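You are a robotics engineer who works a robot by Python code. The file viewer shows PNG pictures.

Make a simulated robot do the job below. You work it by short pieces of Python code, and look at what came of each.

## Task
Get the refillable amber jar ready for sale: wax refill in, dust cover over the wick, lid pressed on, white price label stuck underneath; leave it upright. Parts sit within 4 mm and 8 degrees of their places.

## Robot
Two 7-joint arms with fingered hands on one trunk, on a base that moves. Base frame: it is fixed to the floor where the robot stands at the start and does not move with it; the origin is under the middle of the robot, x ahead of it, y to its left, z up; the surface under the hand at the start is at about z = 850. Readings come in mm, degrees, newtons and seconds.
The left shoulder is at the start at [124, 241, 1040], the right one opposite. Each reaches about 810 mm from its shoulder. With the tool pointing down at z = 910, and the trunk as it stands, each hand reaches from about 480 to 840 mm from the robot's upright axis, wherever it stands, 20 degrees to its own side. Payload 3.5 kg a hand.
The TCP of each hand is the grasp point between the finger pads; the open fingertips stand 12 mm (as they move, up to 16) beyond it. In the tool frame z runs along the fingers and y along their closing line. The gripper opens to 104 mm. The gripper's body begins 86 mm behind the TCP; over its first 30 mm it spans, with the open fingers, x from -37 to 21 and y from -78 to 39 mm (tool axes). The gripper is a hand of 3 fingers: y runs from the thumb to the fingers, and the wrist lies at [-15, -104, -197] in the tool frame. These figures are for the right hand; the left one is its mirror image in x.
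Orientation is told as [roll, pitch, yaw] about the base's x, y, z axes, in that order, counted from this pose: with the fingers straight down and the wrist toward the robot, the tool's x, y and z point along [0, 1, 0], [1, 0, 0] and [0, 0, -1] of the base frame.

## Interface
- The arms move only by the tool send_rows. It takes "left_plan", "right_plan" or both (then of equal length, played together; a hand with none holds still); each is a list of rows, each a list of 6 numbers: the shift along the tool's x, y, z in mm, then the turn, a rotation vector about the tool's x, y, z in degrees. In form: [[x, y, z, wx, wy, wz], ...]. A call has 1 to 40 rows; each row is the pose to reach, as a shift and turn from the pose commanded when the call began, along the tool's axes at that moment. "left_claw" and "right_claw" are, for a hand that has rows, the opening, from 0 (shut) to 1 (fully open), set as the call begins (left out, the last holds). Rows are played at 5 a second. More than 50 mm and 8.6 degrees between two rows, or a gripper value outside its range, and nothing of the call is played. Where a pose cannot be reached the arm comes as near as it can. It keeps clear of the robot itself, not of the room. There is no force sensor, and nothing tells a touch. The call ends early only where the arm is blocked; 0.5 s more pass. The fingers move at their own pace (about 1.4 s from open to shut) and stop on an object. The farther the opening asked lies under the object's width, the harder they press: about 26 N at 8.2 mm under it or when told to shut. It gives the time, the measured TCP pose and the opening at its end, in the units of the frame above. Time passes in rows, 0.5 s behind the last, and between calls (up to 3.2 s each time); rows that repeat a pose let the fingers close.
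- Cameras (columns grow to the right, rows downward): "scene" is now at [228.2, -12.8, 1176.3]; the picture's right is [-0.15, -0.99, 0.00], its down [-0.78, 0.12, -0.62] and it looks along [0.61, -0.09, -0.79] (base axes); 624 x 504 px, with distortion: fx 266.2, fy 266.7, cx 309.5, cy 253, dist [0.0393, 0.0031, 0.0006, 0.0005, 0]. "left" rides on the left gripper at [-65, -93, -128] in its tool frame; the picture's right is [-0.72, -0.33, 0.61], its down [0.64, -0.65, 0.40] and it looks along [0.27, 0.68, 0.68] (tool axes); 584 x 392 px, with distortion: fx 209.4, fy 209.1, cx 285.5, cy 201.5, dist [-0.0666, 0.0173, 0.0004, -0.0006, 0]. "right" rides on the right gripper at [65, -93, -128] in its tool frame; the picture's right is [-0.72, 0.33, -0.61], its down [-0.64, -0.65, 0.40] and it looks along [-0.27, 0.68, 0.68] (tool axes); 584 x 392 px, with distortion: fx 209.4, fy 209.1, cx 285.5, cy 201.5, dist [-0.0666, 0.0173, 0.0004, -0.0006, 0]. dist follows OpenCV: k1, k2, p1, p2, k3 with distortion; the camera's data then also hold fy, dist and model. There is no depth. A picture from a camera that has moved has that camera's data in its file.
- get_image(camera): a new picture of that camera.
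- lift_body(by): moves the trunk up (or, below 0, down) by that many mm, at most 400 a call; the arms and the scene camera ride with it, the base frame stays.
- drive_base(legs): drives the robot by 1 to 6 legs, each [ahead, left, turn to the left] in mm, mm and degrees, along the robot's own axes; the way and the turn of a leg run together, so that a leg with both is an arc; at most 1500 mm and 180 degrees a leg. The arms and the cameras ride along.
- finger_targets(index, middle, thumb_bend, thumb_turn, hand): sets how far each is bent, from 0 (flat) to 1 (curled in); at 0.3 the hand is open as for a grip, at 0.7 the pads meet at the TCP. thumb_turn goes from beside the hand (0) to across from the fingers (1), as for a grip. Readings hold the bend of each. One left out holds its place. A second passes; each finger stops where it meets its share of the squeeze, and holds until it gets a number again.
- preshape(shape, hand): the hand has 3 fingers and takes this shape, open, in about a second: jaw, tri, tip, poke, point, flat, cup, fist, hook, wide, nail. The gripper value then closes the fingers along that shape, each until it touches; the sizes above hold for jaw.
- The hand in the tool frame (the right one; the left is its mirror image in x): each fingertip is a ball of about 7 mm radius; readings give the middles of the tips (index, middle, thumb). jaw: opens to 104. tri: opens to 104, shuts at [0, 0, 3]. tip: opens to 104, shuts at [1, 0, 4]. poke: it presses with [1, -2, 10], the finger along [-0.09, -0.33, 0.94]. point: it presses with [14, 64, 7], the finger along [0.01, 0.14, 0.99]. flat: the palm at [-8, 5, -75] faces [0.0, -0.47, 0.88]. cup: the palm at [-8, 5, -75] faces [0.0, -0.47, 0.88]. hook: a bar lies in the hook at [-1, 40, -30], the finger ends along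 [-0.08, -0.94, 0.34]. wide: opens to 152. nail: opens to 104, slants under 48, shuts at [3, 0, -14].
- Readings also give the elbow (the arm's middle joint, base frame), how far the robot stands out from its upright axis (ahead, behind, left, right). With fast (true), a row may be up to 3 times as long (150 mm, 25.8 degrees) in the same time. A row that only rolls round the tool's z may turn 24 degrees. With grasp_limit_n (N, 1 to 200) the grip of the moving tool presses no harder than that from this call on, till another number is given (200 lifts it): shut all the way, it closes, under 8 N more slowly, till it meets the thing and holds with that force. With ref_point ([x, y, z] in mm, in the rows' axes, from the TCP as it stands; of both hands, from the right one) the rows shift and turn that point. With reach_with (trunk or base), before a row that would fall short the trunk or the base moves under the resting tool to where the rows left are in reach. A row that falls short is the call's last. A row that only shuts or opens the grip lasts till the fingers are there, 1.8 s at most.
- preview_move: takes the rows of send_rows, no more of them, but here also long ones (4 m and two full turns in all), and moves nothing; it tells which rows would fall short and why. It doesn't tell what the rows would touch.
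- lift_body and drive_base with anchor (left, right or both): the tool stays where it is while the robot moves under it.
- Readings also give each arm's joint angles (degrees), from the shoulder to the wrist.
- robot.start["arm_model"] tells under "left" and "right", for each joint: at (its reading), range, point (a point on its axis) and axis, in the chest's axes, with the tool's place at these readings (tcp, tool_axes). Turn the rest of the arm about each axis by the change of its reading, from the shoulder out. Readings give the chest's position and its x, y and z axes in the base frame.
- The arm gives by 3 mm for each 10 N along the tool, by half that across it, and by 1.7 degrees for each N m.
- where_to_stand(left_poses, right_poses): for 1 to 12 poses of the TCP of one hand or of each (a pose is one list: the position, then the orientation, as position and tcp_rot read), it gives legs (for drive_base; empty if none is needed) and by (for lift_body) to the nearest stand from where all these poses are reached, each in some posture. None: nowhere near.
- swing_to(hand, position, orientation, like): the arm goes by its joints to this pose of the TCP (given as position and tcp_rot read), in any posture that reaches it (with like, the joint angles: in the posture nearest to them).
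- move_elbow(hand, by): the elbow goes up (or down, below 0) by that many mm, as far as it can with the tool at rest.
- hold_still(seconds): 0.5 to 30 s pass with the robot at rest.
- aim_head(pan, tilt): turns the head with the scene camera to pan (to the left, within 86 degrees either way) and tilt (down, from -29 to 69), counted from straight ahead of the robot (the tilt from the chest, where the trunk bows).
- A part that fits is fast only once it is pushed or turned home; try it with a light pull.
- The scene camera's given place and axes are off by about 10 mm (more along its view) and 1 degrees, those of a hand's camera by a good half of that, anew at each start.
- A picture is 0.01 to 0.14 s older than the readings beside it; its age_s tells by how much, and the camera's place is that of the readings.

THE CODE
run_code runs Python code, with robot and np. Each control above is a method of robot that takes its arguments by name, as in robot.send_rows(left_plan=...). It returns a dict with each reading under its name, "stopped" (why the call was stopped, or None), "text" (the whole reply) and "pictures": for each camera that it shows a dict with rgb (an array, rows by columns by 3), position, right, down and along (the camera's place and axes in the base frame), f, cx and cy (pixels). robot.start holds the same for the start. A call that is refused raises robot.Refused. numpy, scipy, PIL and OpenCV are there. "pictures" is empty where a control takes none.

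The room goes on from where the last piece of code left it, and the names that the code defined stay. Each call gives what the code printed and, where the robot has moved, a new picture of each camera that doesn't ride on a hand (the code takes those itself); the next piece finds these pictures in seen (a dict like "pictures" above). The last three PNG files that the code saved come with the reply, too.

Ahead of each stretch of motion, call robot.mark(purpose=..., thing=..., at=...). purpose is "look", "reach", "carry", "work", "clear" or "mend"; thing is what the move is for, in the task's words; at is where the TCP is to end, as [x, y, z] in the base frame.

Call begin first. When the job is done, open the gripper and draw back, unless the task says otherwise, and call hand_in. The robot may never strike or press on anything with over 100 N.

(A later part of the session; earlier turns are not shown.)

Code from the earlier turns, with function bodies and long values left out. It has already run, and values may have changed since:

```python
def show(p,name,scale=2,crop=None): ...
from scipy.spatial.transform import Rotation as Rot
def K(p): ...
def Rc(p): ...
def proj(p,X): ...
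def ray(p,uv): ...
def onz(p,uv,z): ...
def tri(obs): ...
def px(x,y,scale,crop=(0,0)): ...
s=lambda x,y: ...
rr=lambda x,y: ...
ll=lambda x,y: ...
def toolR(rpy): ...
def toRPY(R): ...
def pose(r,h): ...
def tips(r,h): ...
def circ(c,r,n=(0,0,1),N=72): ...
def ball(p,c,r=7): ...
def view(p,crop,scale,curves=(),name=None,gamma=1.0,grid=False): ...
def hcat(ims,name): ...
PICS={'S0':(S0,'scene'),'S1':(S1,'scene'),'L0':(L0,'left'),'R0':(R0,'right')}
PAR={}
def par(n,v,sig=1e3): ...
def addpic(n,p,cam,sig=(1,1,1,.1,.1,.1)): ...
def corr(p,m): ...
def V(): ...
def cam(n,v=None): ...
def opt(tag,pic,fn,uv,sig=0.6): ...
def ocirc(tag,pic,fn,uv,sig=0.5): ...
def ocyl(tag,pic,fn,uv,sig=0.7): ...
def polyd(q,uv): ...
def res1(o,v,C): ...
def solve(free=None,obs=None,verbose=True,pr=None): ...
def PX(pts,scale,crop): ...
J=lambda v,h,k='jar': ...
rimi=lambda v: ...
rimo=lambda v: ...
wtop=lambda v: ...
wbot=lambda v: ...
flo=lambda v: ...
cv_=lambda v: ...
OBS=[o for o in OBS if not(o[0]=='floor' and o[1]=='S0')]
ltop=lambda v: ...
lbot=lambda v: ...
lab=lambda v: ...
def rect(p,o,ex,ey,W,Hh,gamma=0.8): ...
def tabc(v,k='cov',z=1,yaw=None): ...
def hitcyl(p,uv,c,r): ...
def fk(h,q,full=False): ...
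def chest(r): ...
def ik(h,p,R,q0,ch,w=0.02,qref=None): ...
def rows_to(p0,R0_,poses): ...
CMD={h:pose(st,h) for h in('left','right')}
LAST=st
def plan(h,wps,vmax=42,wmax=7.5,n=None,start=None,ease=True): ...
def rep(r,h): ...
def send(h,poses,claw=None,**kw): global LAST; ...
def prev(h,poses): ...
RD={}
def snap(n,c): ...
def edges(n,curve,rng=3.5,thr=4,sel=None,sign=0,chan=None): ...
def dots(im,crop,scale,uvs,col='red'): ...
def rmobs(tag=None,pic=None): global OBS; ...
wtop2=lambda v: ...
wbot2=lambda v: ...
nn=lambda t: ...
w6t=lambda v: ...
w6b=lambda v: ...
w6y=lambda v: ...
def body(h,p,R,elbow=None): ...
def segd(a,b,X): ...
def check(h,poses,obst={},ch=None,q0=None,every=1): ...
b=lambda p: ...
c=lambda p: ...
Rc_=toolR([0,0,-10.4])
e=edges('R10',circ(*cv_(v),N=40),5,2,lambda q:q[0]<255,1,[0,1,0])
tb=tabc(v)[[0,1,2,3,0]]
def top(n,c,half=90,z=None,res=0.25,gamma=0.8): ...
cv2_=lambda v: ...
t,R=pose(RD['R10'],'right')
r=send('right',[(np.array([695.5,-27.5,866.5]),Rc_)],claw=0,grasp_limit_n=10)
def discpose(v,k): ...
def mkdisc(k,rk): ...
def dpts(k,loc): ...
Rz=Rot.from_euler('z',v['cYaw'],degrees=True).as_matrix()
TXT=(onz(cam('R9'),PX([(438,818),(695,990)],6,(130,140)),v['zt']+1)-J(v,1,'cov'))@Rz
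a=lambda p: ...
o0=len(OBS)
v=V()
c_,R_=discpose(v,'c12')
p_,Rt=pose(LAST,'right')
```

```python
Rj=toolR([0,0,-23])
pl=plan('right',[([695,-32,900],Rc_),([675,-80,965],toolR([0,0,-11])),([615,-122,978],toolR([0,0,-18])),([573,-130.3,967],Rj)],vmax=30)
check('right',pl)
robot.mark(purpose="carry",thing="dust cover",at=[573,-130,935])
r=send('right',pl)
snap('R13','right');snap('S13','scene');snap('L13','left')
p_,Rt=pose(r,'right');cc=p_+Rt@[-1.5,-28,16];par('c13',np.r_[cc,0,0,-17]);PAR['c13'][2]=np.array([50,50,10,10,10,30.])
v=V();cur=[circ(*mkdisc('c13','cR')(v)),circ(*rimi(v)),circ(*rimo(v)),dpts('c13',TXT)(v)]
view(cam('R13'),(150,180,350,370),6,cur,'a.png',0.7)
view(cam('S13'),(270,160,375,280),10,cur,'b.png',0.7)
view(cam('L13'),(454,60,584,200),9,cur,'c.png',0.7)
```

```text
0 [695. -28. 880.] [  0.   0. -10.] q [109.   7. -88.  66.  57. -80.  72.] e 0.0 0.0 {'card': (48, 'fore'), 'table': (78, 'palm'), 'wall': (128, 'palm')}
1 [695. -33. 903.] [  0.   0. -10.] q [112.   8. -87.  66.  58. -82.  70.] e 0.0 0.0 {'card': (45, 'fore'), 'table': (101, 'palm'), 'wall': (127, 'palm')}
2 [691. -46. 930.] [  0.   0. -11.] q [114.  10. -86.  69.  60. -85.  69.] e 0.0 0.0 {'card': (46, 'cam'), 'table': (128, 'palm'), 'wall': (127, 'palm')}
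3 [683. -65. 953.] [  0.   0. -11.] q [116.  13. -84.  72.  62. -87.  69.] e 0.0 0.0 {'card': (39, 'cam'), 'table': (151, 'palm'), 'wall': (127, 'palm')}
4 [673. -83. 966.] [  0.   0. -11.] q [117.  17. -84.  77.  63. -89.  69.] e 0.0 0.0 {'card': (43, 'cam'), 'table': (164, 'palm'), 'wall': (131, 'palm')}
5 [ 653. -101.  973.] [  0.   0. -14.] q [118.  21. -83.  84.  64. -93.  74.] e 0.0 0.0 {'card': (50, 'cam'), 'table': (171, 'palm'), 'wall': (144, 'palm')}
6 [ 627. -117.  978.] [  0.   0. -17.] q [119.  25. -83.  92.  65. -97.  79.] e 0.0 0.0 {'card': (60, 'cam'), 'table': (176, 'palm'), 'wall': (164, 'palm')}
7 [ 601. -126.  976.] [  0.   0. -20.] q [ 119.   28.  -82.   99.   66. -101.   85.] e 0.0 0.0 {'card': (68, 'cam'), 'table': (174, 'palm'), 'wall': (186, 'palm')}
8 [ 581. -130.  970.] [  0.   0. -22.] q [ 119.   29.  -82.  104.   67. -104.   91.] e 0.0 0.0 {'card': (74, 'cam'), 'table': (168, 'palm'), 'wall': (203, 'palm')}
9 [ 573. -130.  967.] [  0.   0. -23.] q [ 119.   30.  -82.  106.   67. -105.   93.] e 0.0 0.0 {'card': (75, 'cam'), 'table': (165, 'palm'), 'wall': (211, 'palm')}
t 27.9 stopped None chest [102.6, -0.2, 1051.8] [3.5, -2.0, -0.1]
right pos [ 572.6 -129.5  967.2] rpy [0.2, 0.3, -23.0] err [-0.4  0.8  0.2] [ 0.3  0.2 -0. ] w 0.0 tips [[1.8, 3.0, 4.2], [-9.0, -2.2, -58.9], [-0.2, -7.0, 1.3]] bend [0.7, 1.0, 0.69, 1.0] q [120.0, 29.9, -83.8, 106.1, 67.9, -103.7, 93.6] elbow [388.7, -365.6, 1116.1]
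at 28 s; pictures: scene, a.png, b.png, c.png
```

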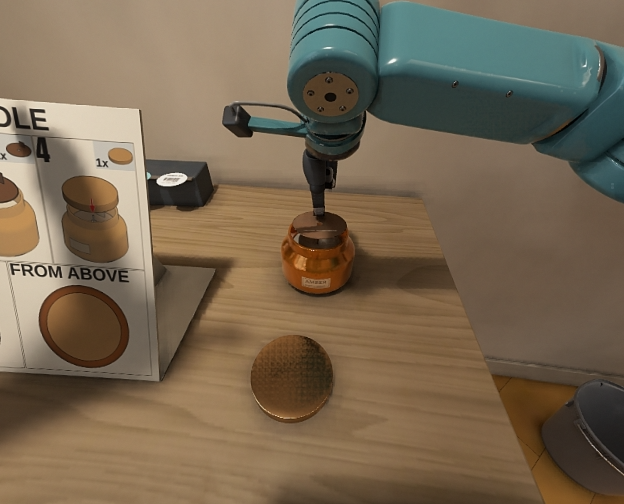

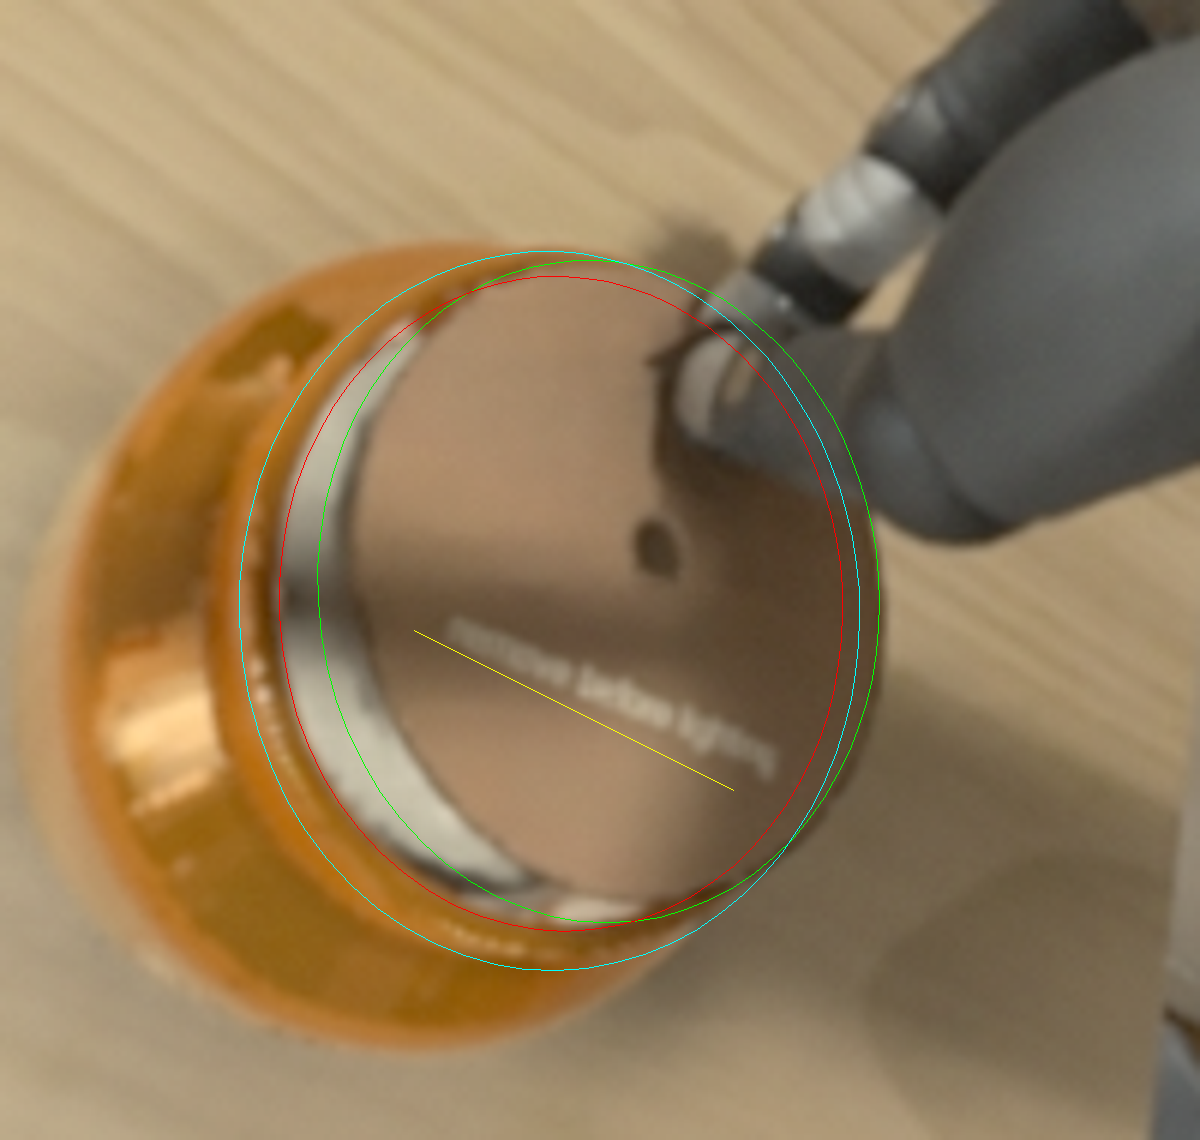

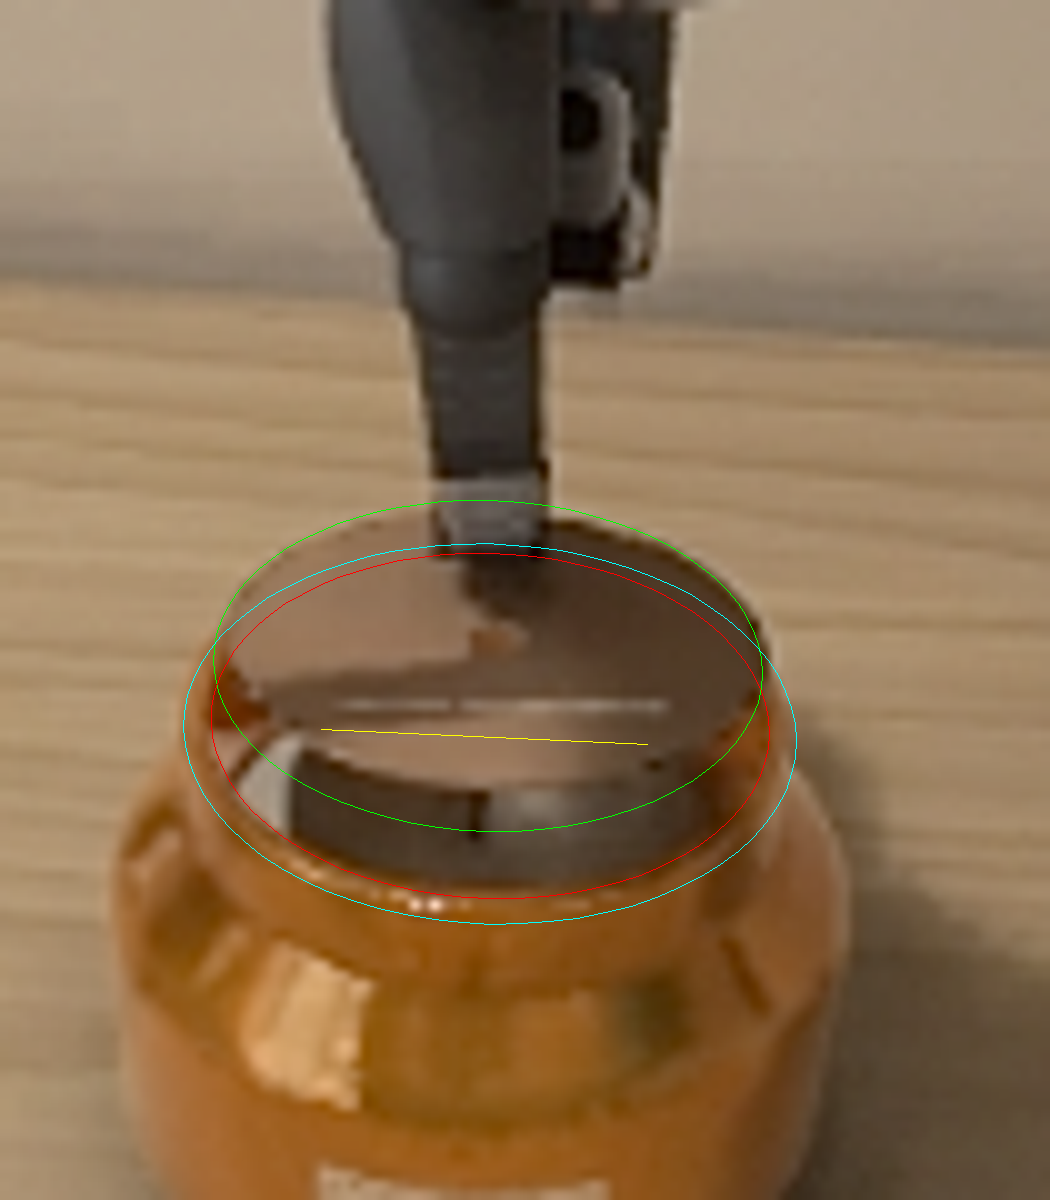

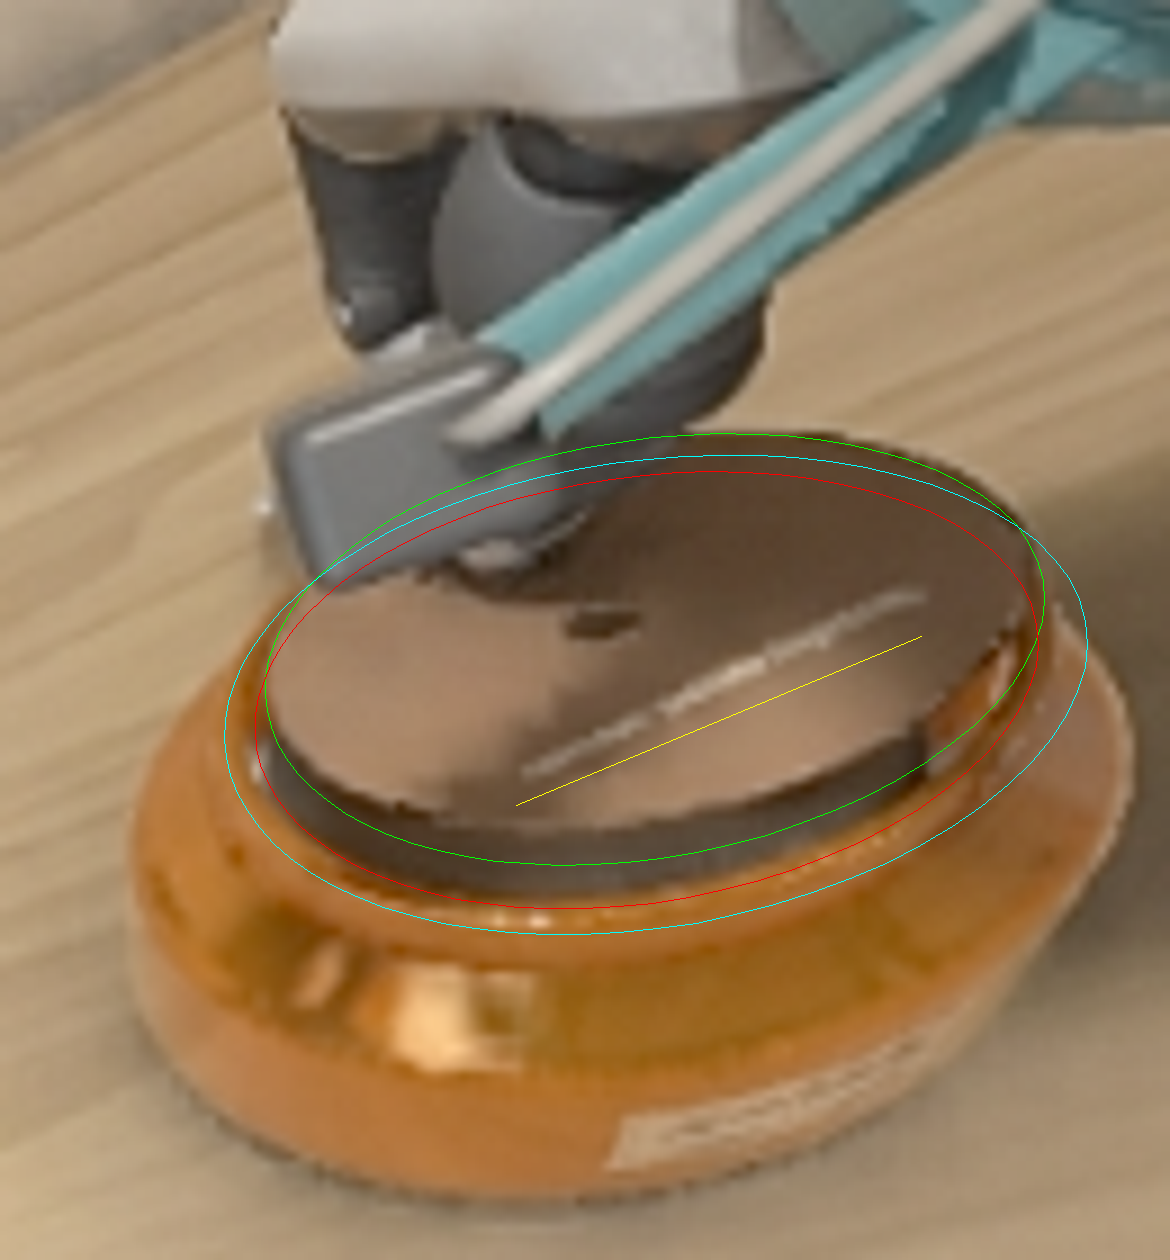

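```python
o0=len(OBS);f=mkdisc('c13','cR')
a=lambda p:PX(p,6,(150,180));b=lambda p:PX(p,10,(270,160));c=lambda p:PX(p,9,(454,60))
ocirc('c13','R13',f,a([(353,540),(372,420),(430,325),(520,275),(372,670),(430,790),(510,865),(620,898),(840,795),(880,690),(885,600)]),.7)
opt('c13','R13',dpts('c13',[[0,0,0]]),a([(657,548)]),.5);opt('c13','R13',dpts('c13',TXT),a([(451,628),(775,765)]),.7)
ocirc('c13','S13',f,b([(222,640),(280,555),(400,517),(600,525),(720,575),(770,650),(680,752),(500,790),(350,760)]),.6)
opt('c13','S13',dpts('c13',[[0,0,0]]),b([(495,640)]),.5);opt('c13','S13',dpts('c13',TXT),b([(335,706),(668,706)]),.6)
ocirc('c13','L13',f,c([(265,690),(300,760),(400,810),(540,830),(720,812),(900,735),(1000,640),(1025,550),(950,462),(800,428)]),.6)
opt('c13','L13',dpts('c13',[[0,0,0]]),c([(602,622)]),.5);opt('c13','L13',dpts('c13',TXT),c([(522,774),(926,594)]),.6)
v=V()
ocirc('rimi','R13',rimi,a([(283,560),(295,480),(340,385),(285,670),(320,775),(390,855),(480,910)]),.7)
ocirc('rimi','S13',rimi,edges('S13',circ(*rimi(v),N=36),2,2,lambda q:q[1]>238,1,[1,0,-1]),.6)
ocirc('rimi','L13',rimi,edges('L13',circ(*rimi(v),N=36),2.5,2,lambda q:q[1]>147,1,[1,0,-1]),.6)
ocyl('body','S13',lambda v:(J(v,30),v['jRb']),b([(110,920),(122,1080),(850,930),(828,1100)]))
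ocyl('body','L13',lambda v:(J(v,30),v['jRb']),c([(128,900),(130,960),(1090,870),(1030,960)]))
solve(free=['c13','e_R13','e_S13','e_L13'],obs=OBS[o0:])
v=V();c_,R_=discpose(v,'c13');p_,Rt=pose(LAST,'right');print('in tool',((c_-p_)@Rt).round(1),'normal',R_[:,2].round(3),'off',c_-J(v,v['jH']))
cur=[circ(*f(v)),circ(*rimi(v)),dpts('c13',TXT)(v)]
hcat([view(cam('R13'),(185,210,310,350),4.5,cur,None,0.7),view(cam('S13'),(280,200,360,260),7,cur,None,0.7),view(cam('L13'),(470,95,584,175),5,cur,None,0.7)],'a.png')
```

```text
e_R13 [ 0.19  0.43 -0.24 -0.02  0.01 -0.  ] +- [0.4 0.4 0.6 0.1 0.1 0.1]
e_S13 [ 0.43  0.43  0.22 -0.02  0.03  0.01] +- [0.6 0.6 1.  0.1 0.1 0.1]
e_L13 [ 0.38  0.8  -1.02 -0.03  0.08  0.05] +- [0.9 0.7 0.9 0.1 0.1 0.1]
c13 [ 5.4748e+02 -1.2220e+02  9.5225e+02  7.3000e-01  6.2300e+00 -1.3380e+01] +- [0.3 0.3 0.6 0.5 0.6 0.6]
big res: []
in tool [ -3.1 -25.9  15.1] normal [ 0.103 -0.037  0.994] off [ 1.17377183 -1.56570322 12.48386401]
at 28 s; pictures: a.png
```

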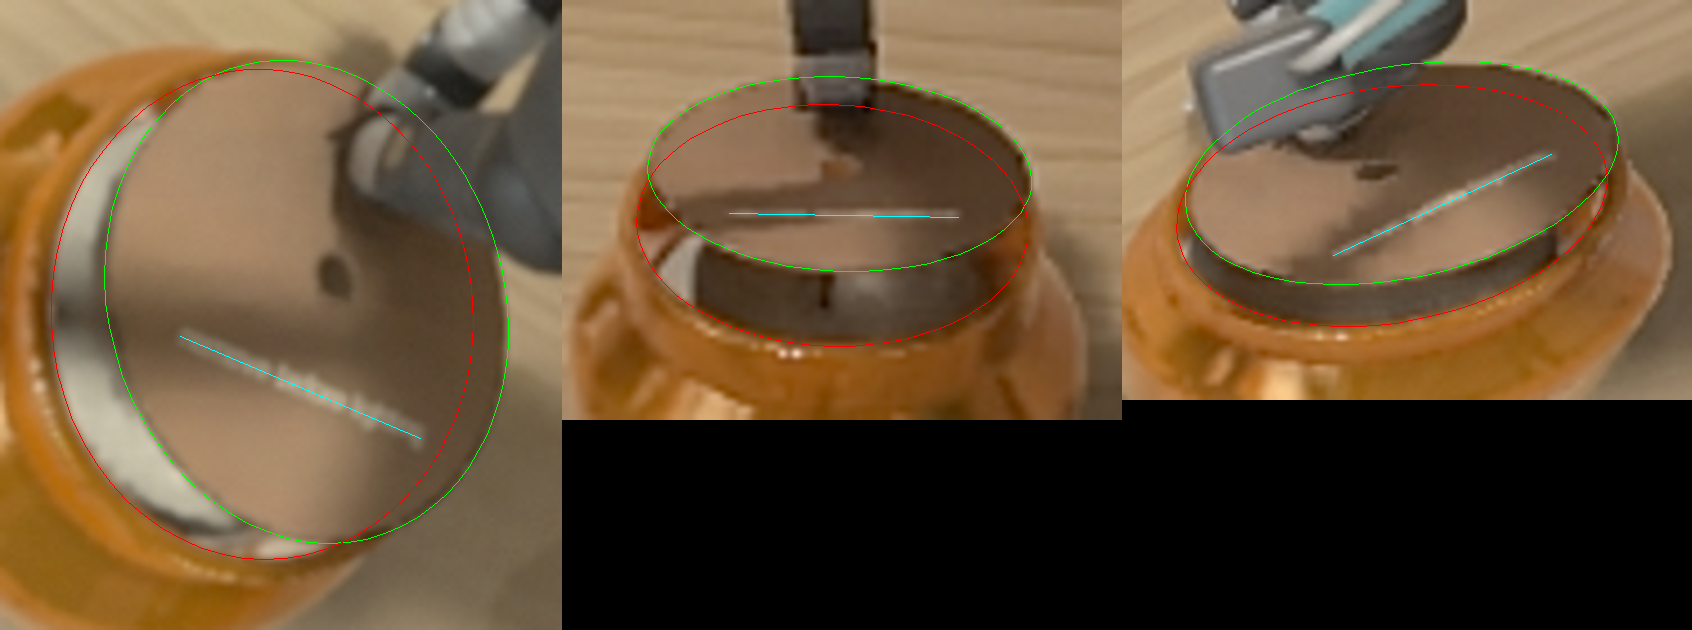

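```python
def retarget(h,c_,R_,ct,Rt_):
    # hand pose (commanded) that takes a held thing from (c_,R_) to (ct,Rt_)
    p0,R0_=CMD[h];D=Rt_@R_.T;return np.array(ct)+D@(p0-c_),D@R0_
Rcov=Rot.from_euler('z',-17.3,degrees=True).as_matrix()
w1=retarget('right',c_,R_,[546.4,-120.9,946],Rcov);w2=retarget('right',c_,R_,[546.4,-120.9,928],Rcov)
print(w1[0],toRPY(w1[1]),w2[0])
pl=plan('right',[w1],n=2)+plan('right',[w2],n=4,start=w1)
r=send('right',pl)
snap('R14','right');snap('S14','scene');snap('L14','left')
par('c14',[546.4,-120.9,928,0,0,-17.3]);PAR['c14'][2]=np.array([50,50,10,10,10,30.])
v=V();cur=[circ(*mkdisc('c14','cR')(v)),circ(*rimi(v)),dpts('c14',TXT)(v),np.array([J(v,v['wz'],'wj'),J(v,v['wz']+v['wk'],'wj')])]
view(cam('R14'),(170,180,350,350),6,cur,'a.png',0.6)
view(cam('S14'),(270,170,375,270),10,cur,'b.png',0.6)
view(cam('L14'),(454,70,584,180),9,cur,'c.png',0.6)
```

```text
[ 569.69191122 -129.98981241  963.57981919] [  0.32402855  -6.26234416 -26.89623275] [ 569.69191122 -129.98981241  945.57981919]
t 29.5 stopped None chest [102.5, -0.2, 1052.3] [3.5, -2.0, -0.1]
right pos [ 570.8 -129.9  945.7] rpy [0.4, -5.9, -26.7] err [1.1 0.1 0.1] [0.2 0.3 0.2] w 0.0 tips [[1.8, 3.0, 4.2], [-9.0, -2.2, -58.9], [1.1, -6.9, 3.1]] bend [0.7, 1.0, 0.7, 1.0] q [125.5, 28.7, -95.6, 111.7, 65.7, -100.1, 105.7] elbow [383.9, -361.5, 1136.1]
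at 29 s; pictures: scene, a.png, b.png, c.png
```

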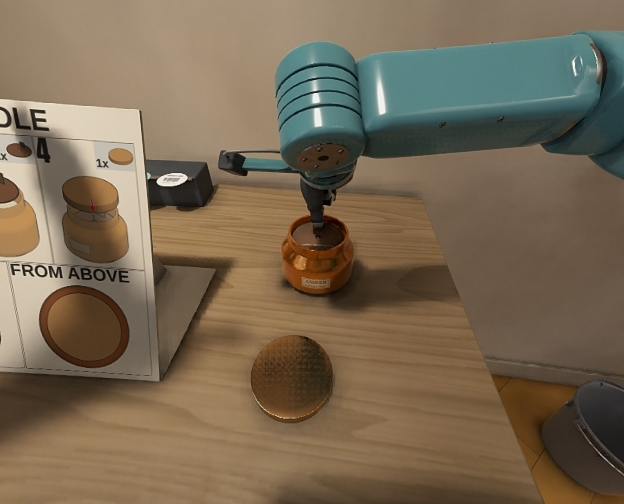

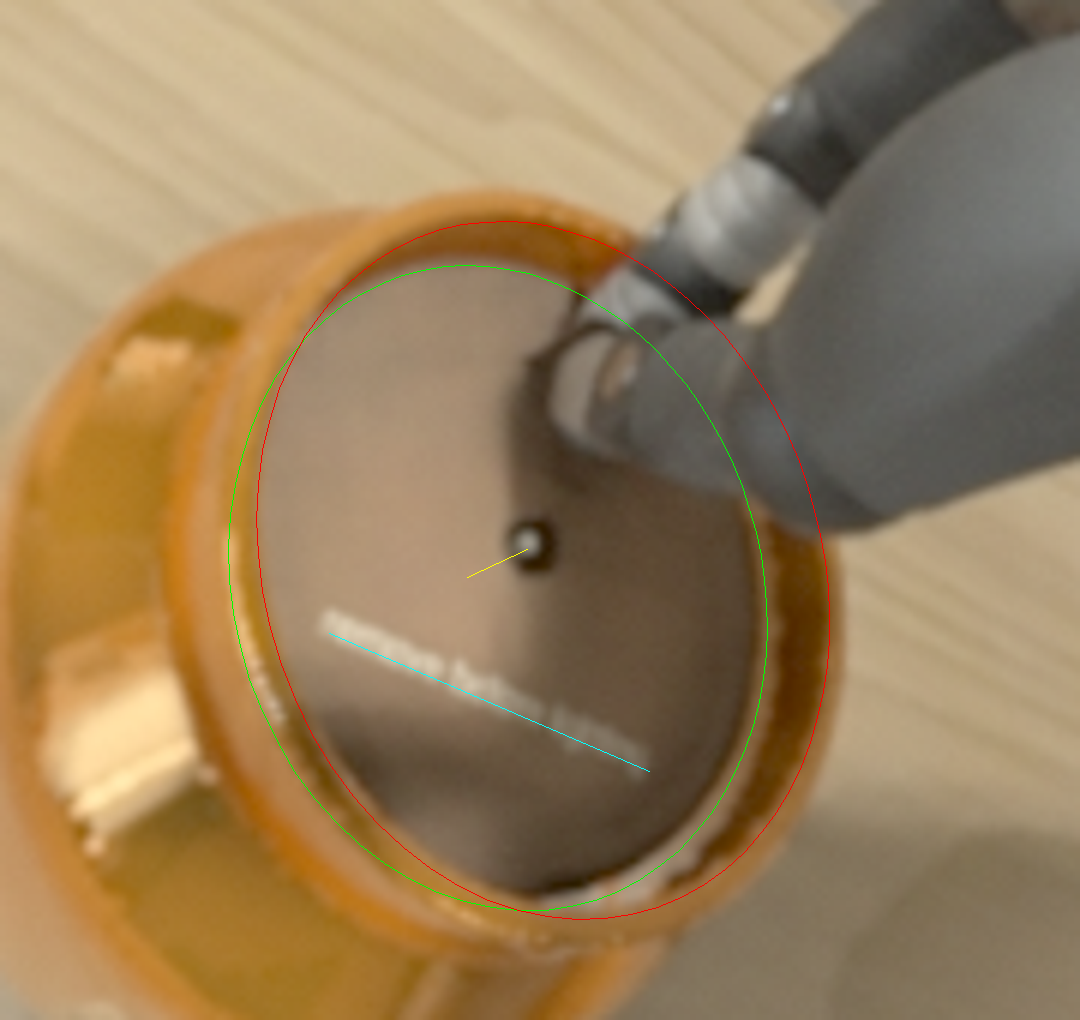

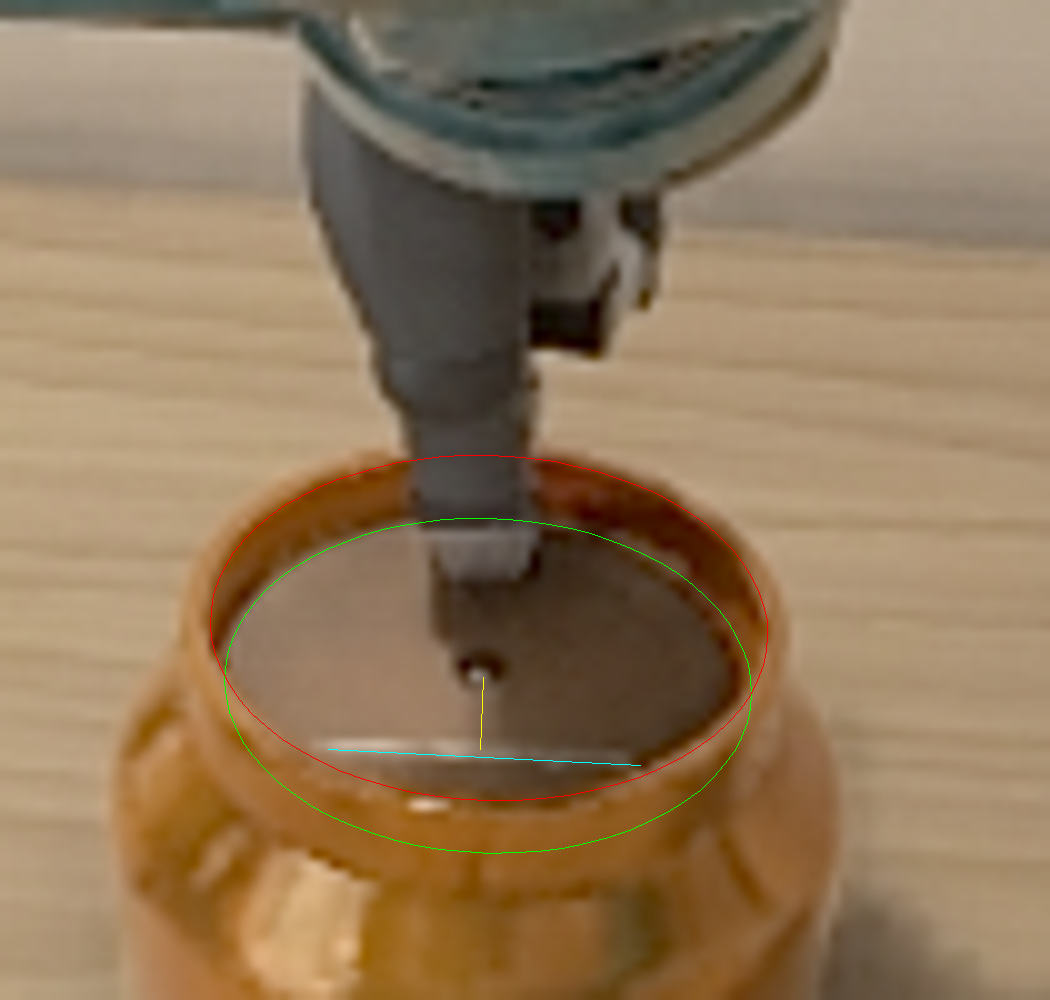

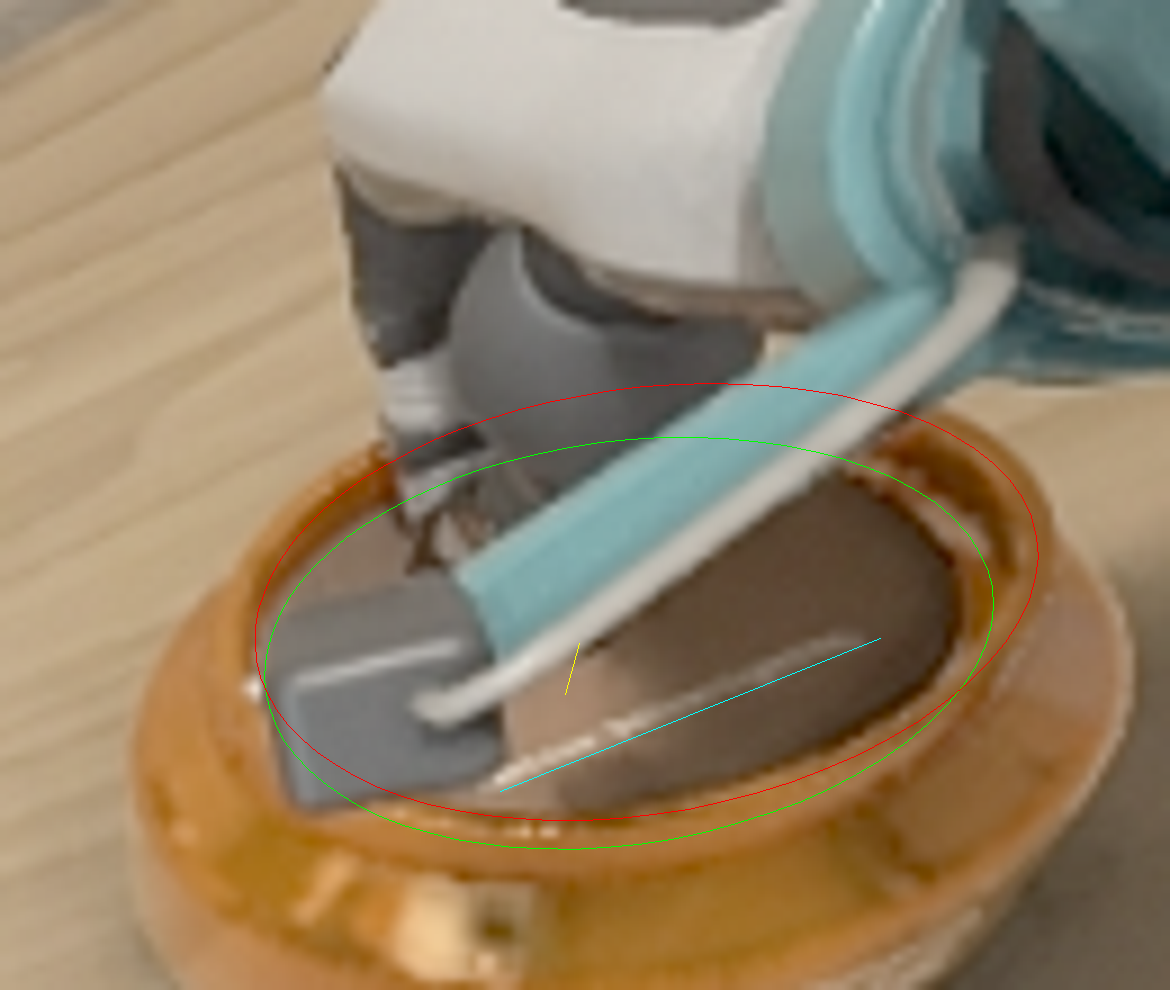

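```python
p_,R_=CMD['right']
r=send('right',[(p_+[-0.5,0,-3],R_),(p_+[-1,0,-5.5],R_)])
snap('R15','right')
robot.mark(purpose="clear",thing="dust cover",at=[555,-125,990])
r=robot.finger_targets(thumb_bend=0.62,hand='right');LAST=r;rep(r,'right')
snap('R16','right');snap('S16','scene')
PAR['c14'][0][2]=912.5
v=V();cur=[circ(*mkdisc('c14','cR')(v)),circ(*rimi(v)),dpts('c14',TXT)(v),np.array([J(v,v['wz'],'wj'),J(v,v['wz']+v['wk'],'wj')])]
hcat([view(cam(n),(170,180,350,350),4.5,cur,None,0.6) for n in('R15','R16')],'a.png')
view(cam('S16'),(270,170,375,270),10,cur,'b.png',0.6)
```

```text
t 30.1 stopped None chest [101.4, 0.4, 1052.8] [3.5, -2.0, -0.1]
right pos [ 569.2 -129.5  940.1] rpy [0.5, -6.0, -26.7] err [0.5 0.5 0. ] [0.3 0.2 0.2] w 0.0 tips [[1.8, 3.0, 4.2], [-9.0, -2.2, -58.9], [1.1, -6.9, 3.1]] bend [0.7, 1.0, 0.7, 1.0] q [124.9, 28.7, -95.8, 112.2, 65.1, -100.0, 106.4] elbow [384.7, -360.2, 1132.1]
right pos [ 569.1 -129.5  940.2] rpy [0.5, -5.9, -26.7] err [0.4 0.5 0.1] [0.3 0.2 0.2] w 5.6 tips [[1.8, 3.0, 4.2], [-9.0, -2.2, -58.9], [2.3, -17.6, 1.8]] bend [0.7, 1.0, 0.62, 1.0] q [124.9, 28.7, -95.8, 112.2, 65.2, -100.1, 106.4] elbow [384.7, -360.2, 1132.1]
at 31 s; pictures: scene, a.png, b.png
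```

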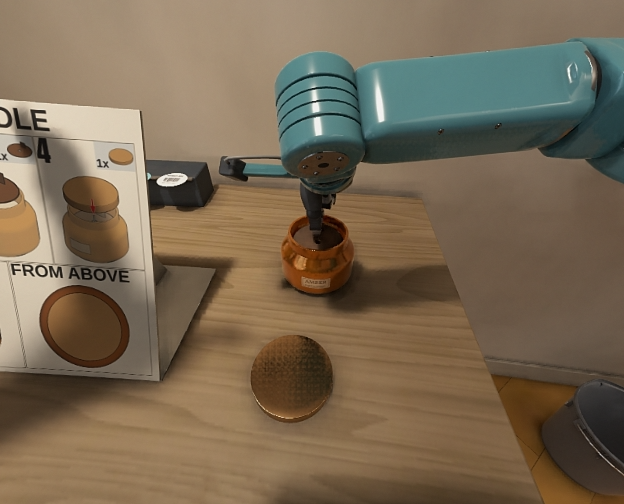

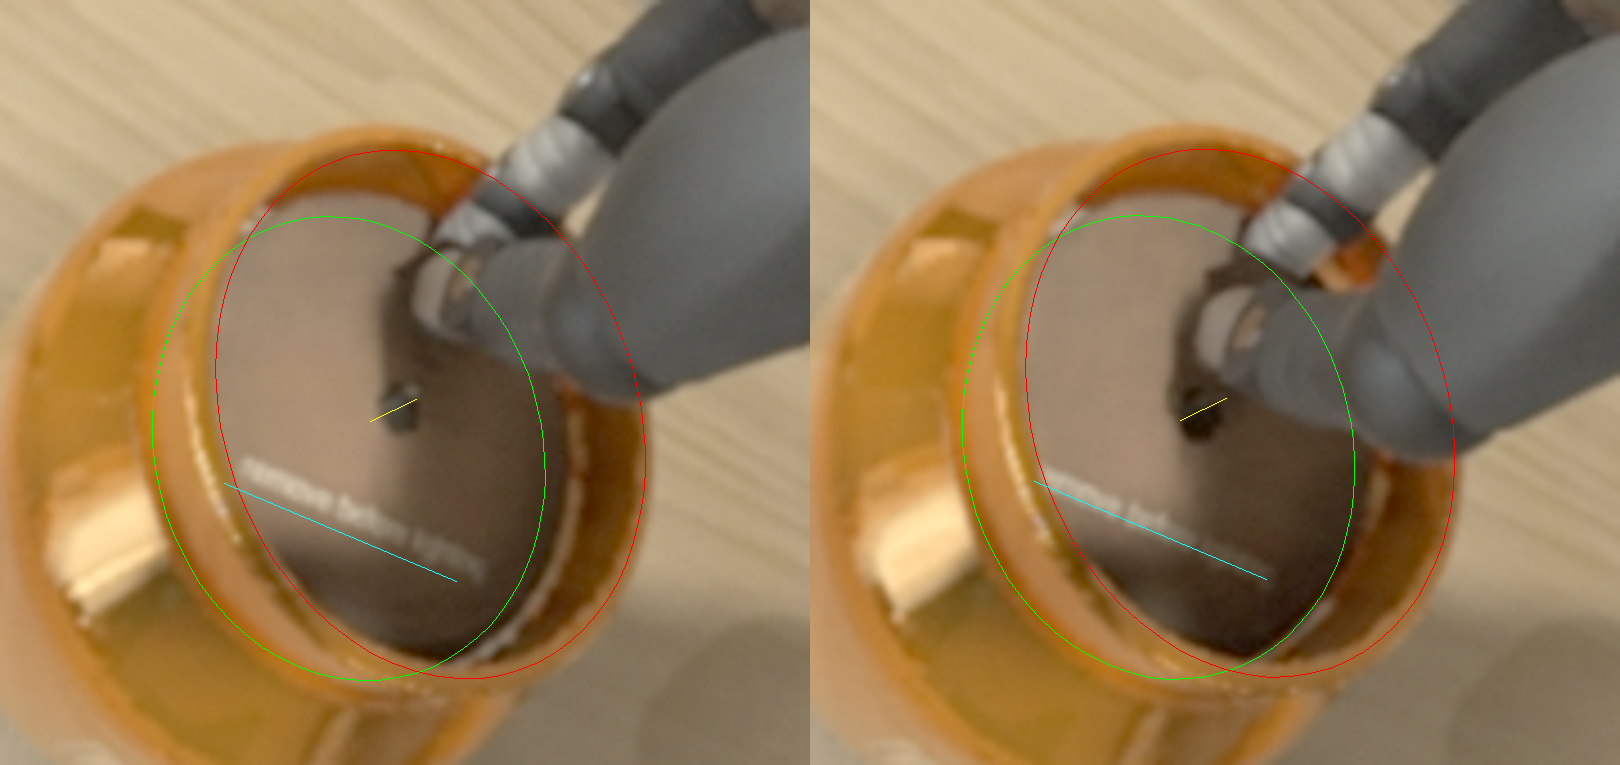

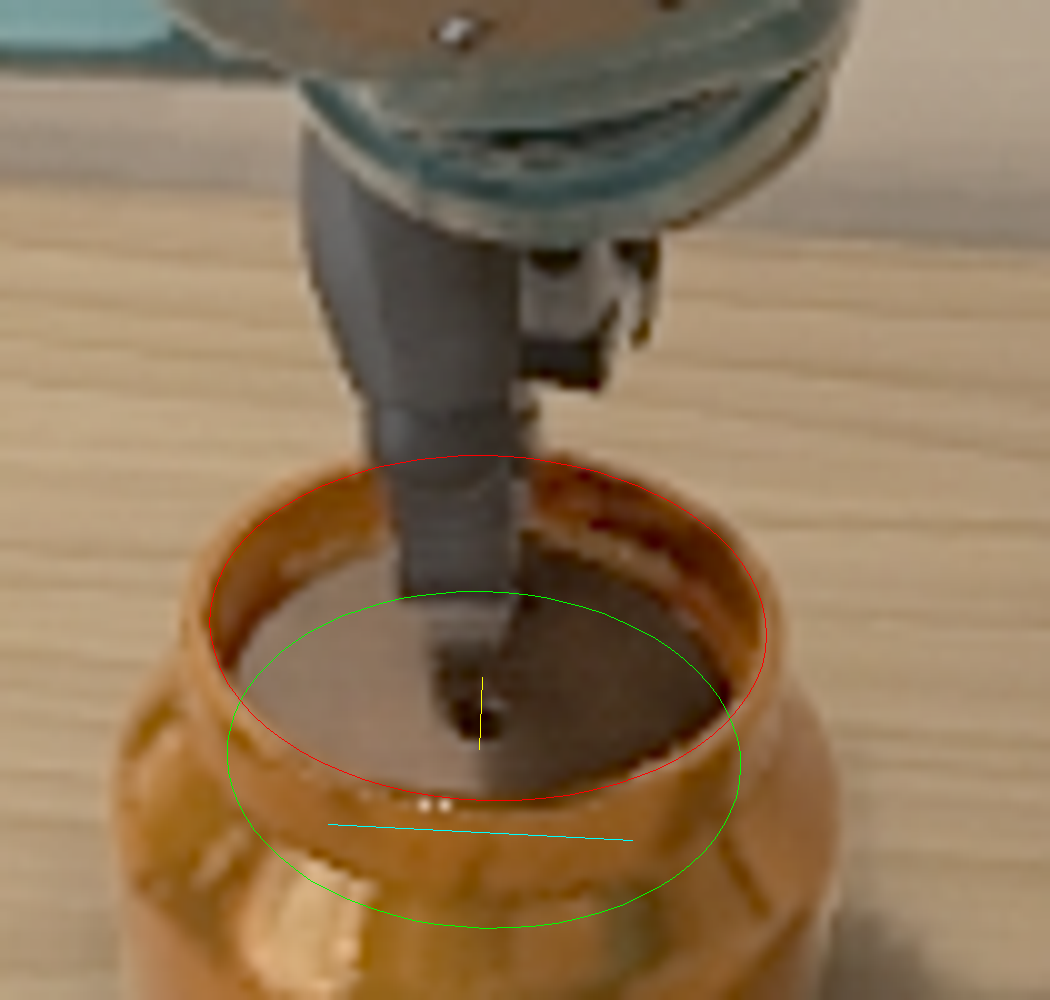

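```python
p_,R_=CMD['right'];u_=np.array([np.cos(np.radians(-25)),np.sin(np.radians(-25)),0])
r=send('right',[(p_+u_*1.5+[0,0,3],R_),(p_+u_*3+[0,0,8],R_),(p_+u_*3.5+[0,0,16],R_),(p_+u_*3.5+[0,0,28],R_)])
snap('R17','right');snap('S17','scene');snap('L17','left')
v=V()
view(cam('R17'),(170,180,350,350),6,cur,'a.png',0.6)
view(cam('S17'),(270,170,375,270),10,cur,'b.png',0.6)
view(cam('L17'),(454,70,584,180),9,cur,'c.png',0.6)
```

```text
t 32.2 stopped None chest [101.4, 0.4, 1052.8] [3.5, -2.0, -0.1]
right pos [ 572.3 -131.3  967.8] rpy [0.5, -5.9, -26.7] err [ 0.4  0.2 -0.3] [0.3 0.2 0.2] w 5.9 tips [[1.8, 3.0, 4.2], [-9.0, -2.2, -58.9], [0.2, -17.6, 2.9]] bend [0.7, 1.0, 0.62, 1.0] q [127.1, 28.7, -93.4, 109.9, 67.7, -101.4, 103.1] elbow [379.4, -360.6, 1139.5]
at 32 s; pictures: scene, a.png, b.png, c.png
```

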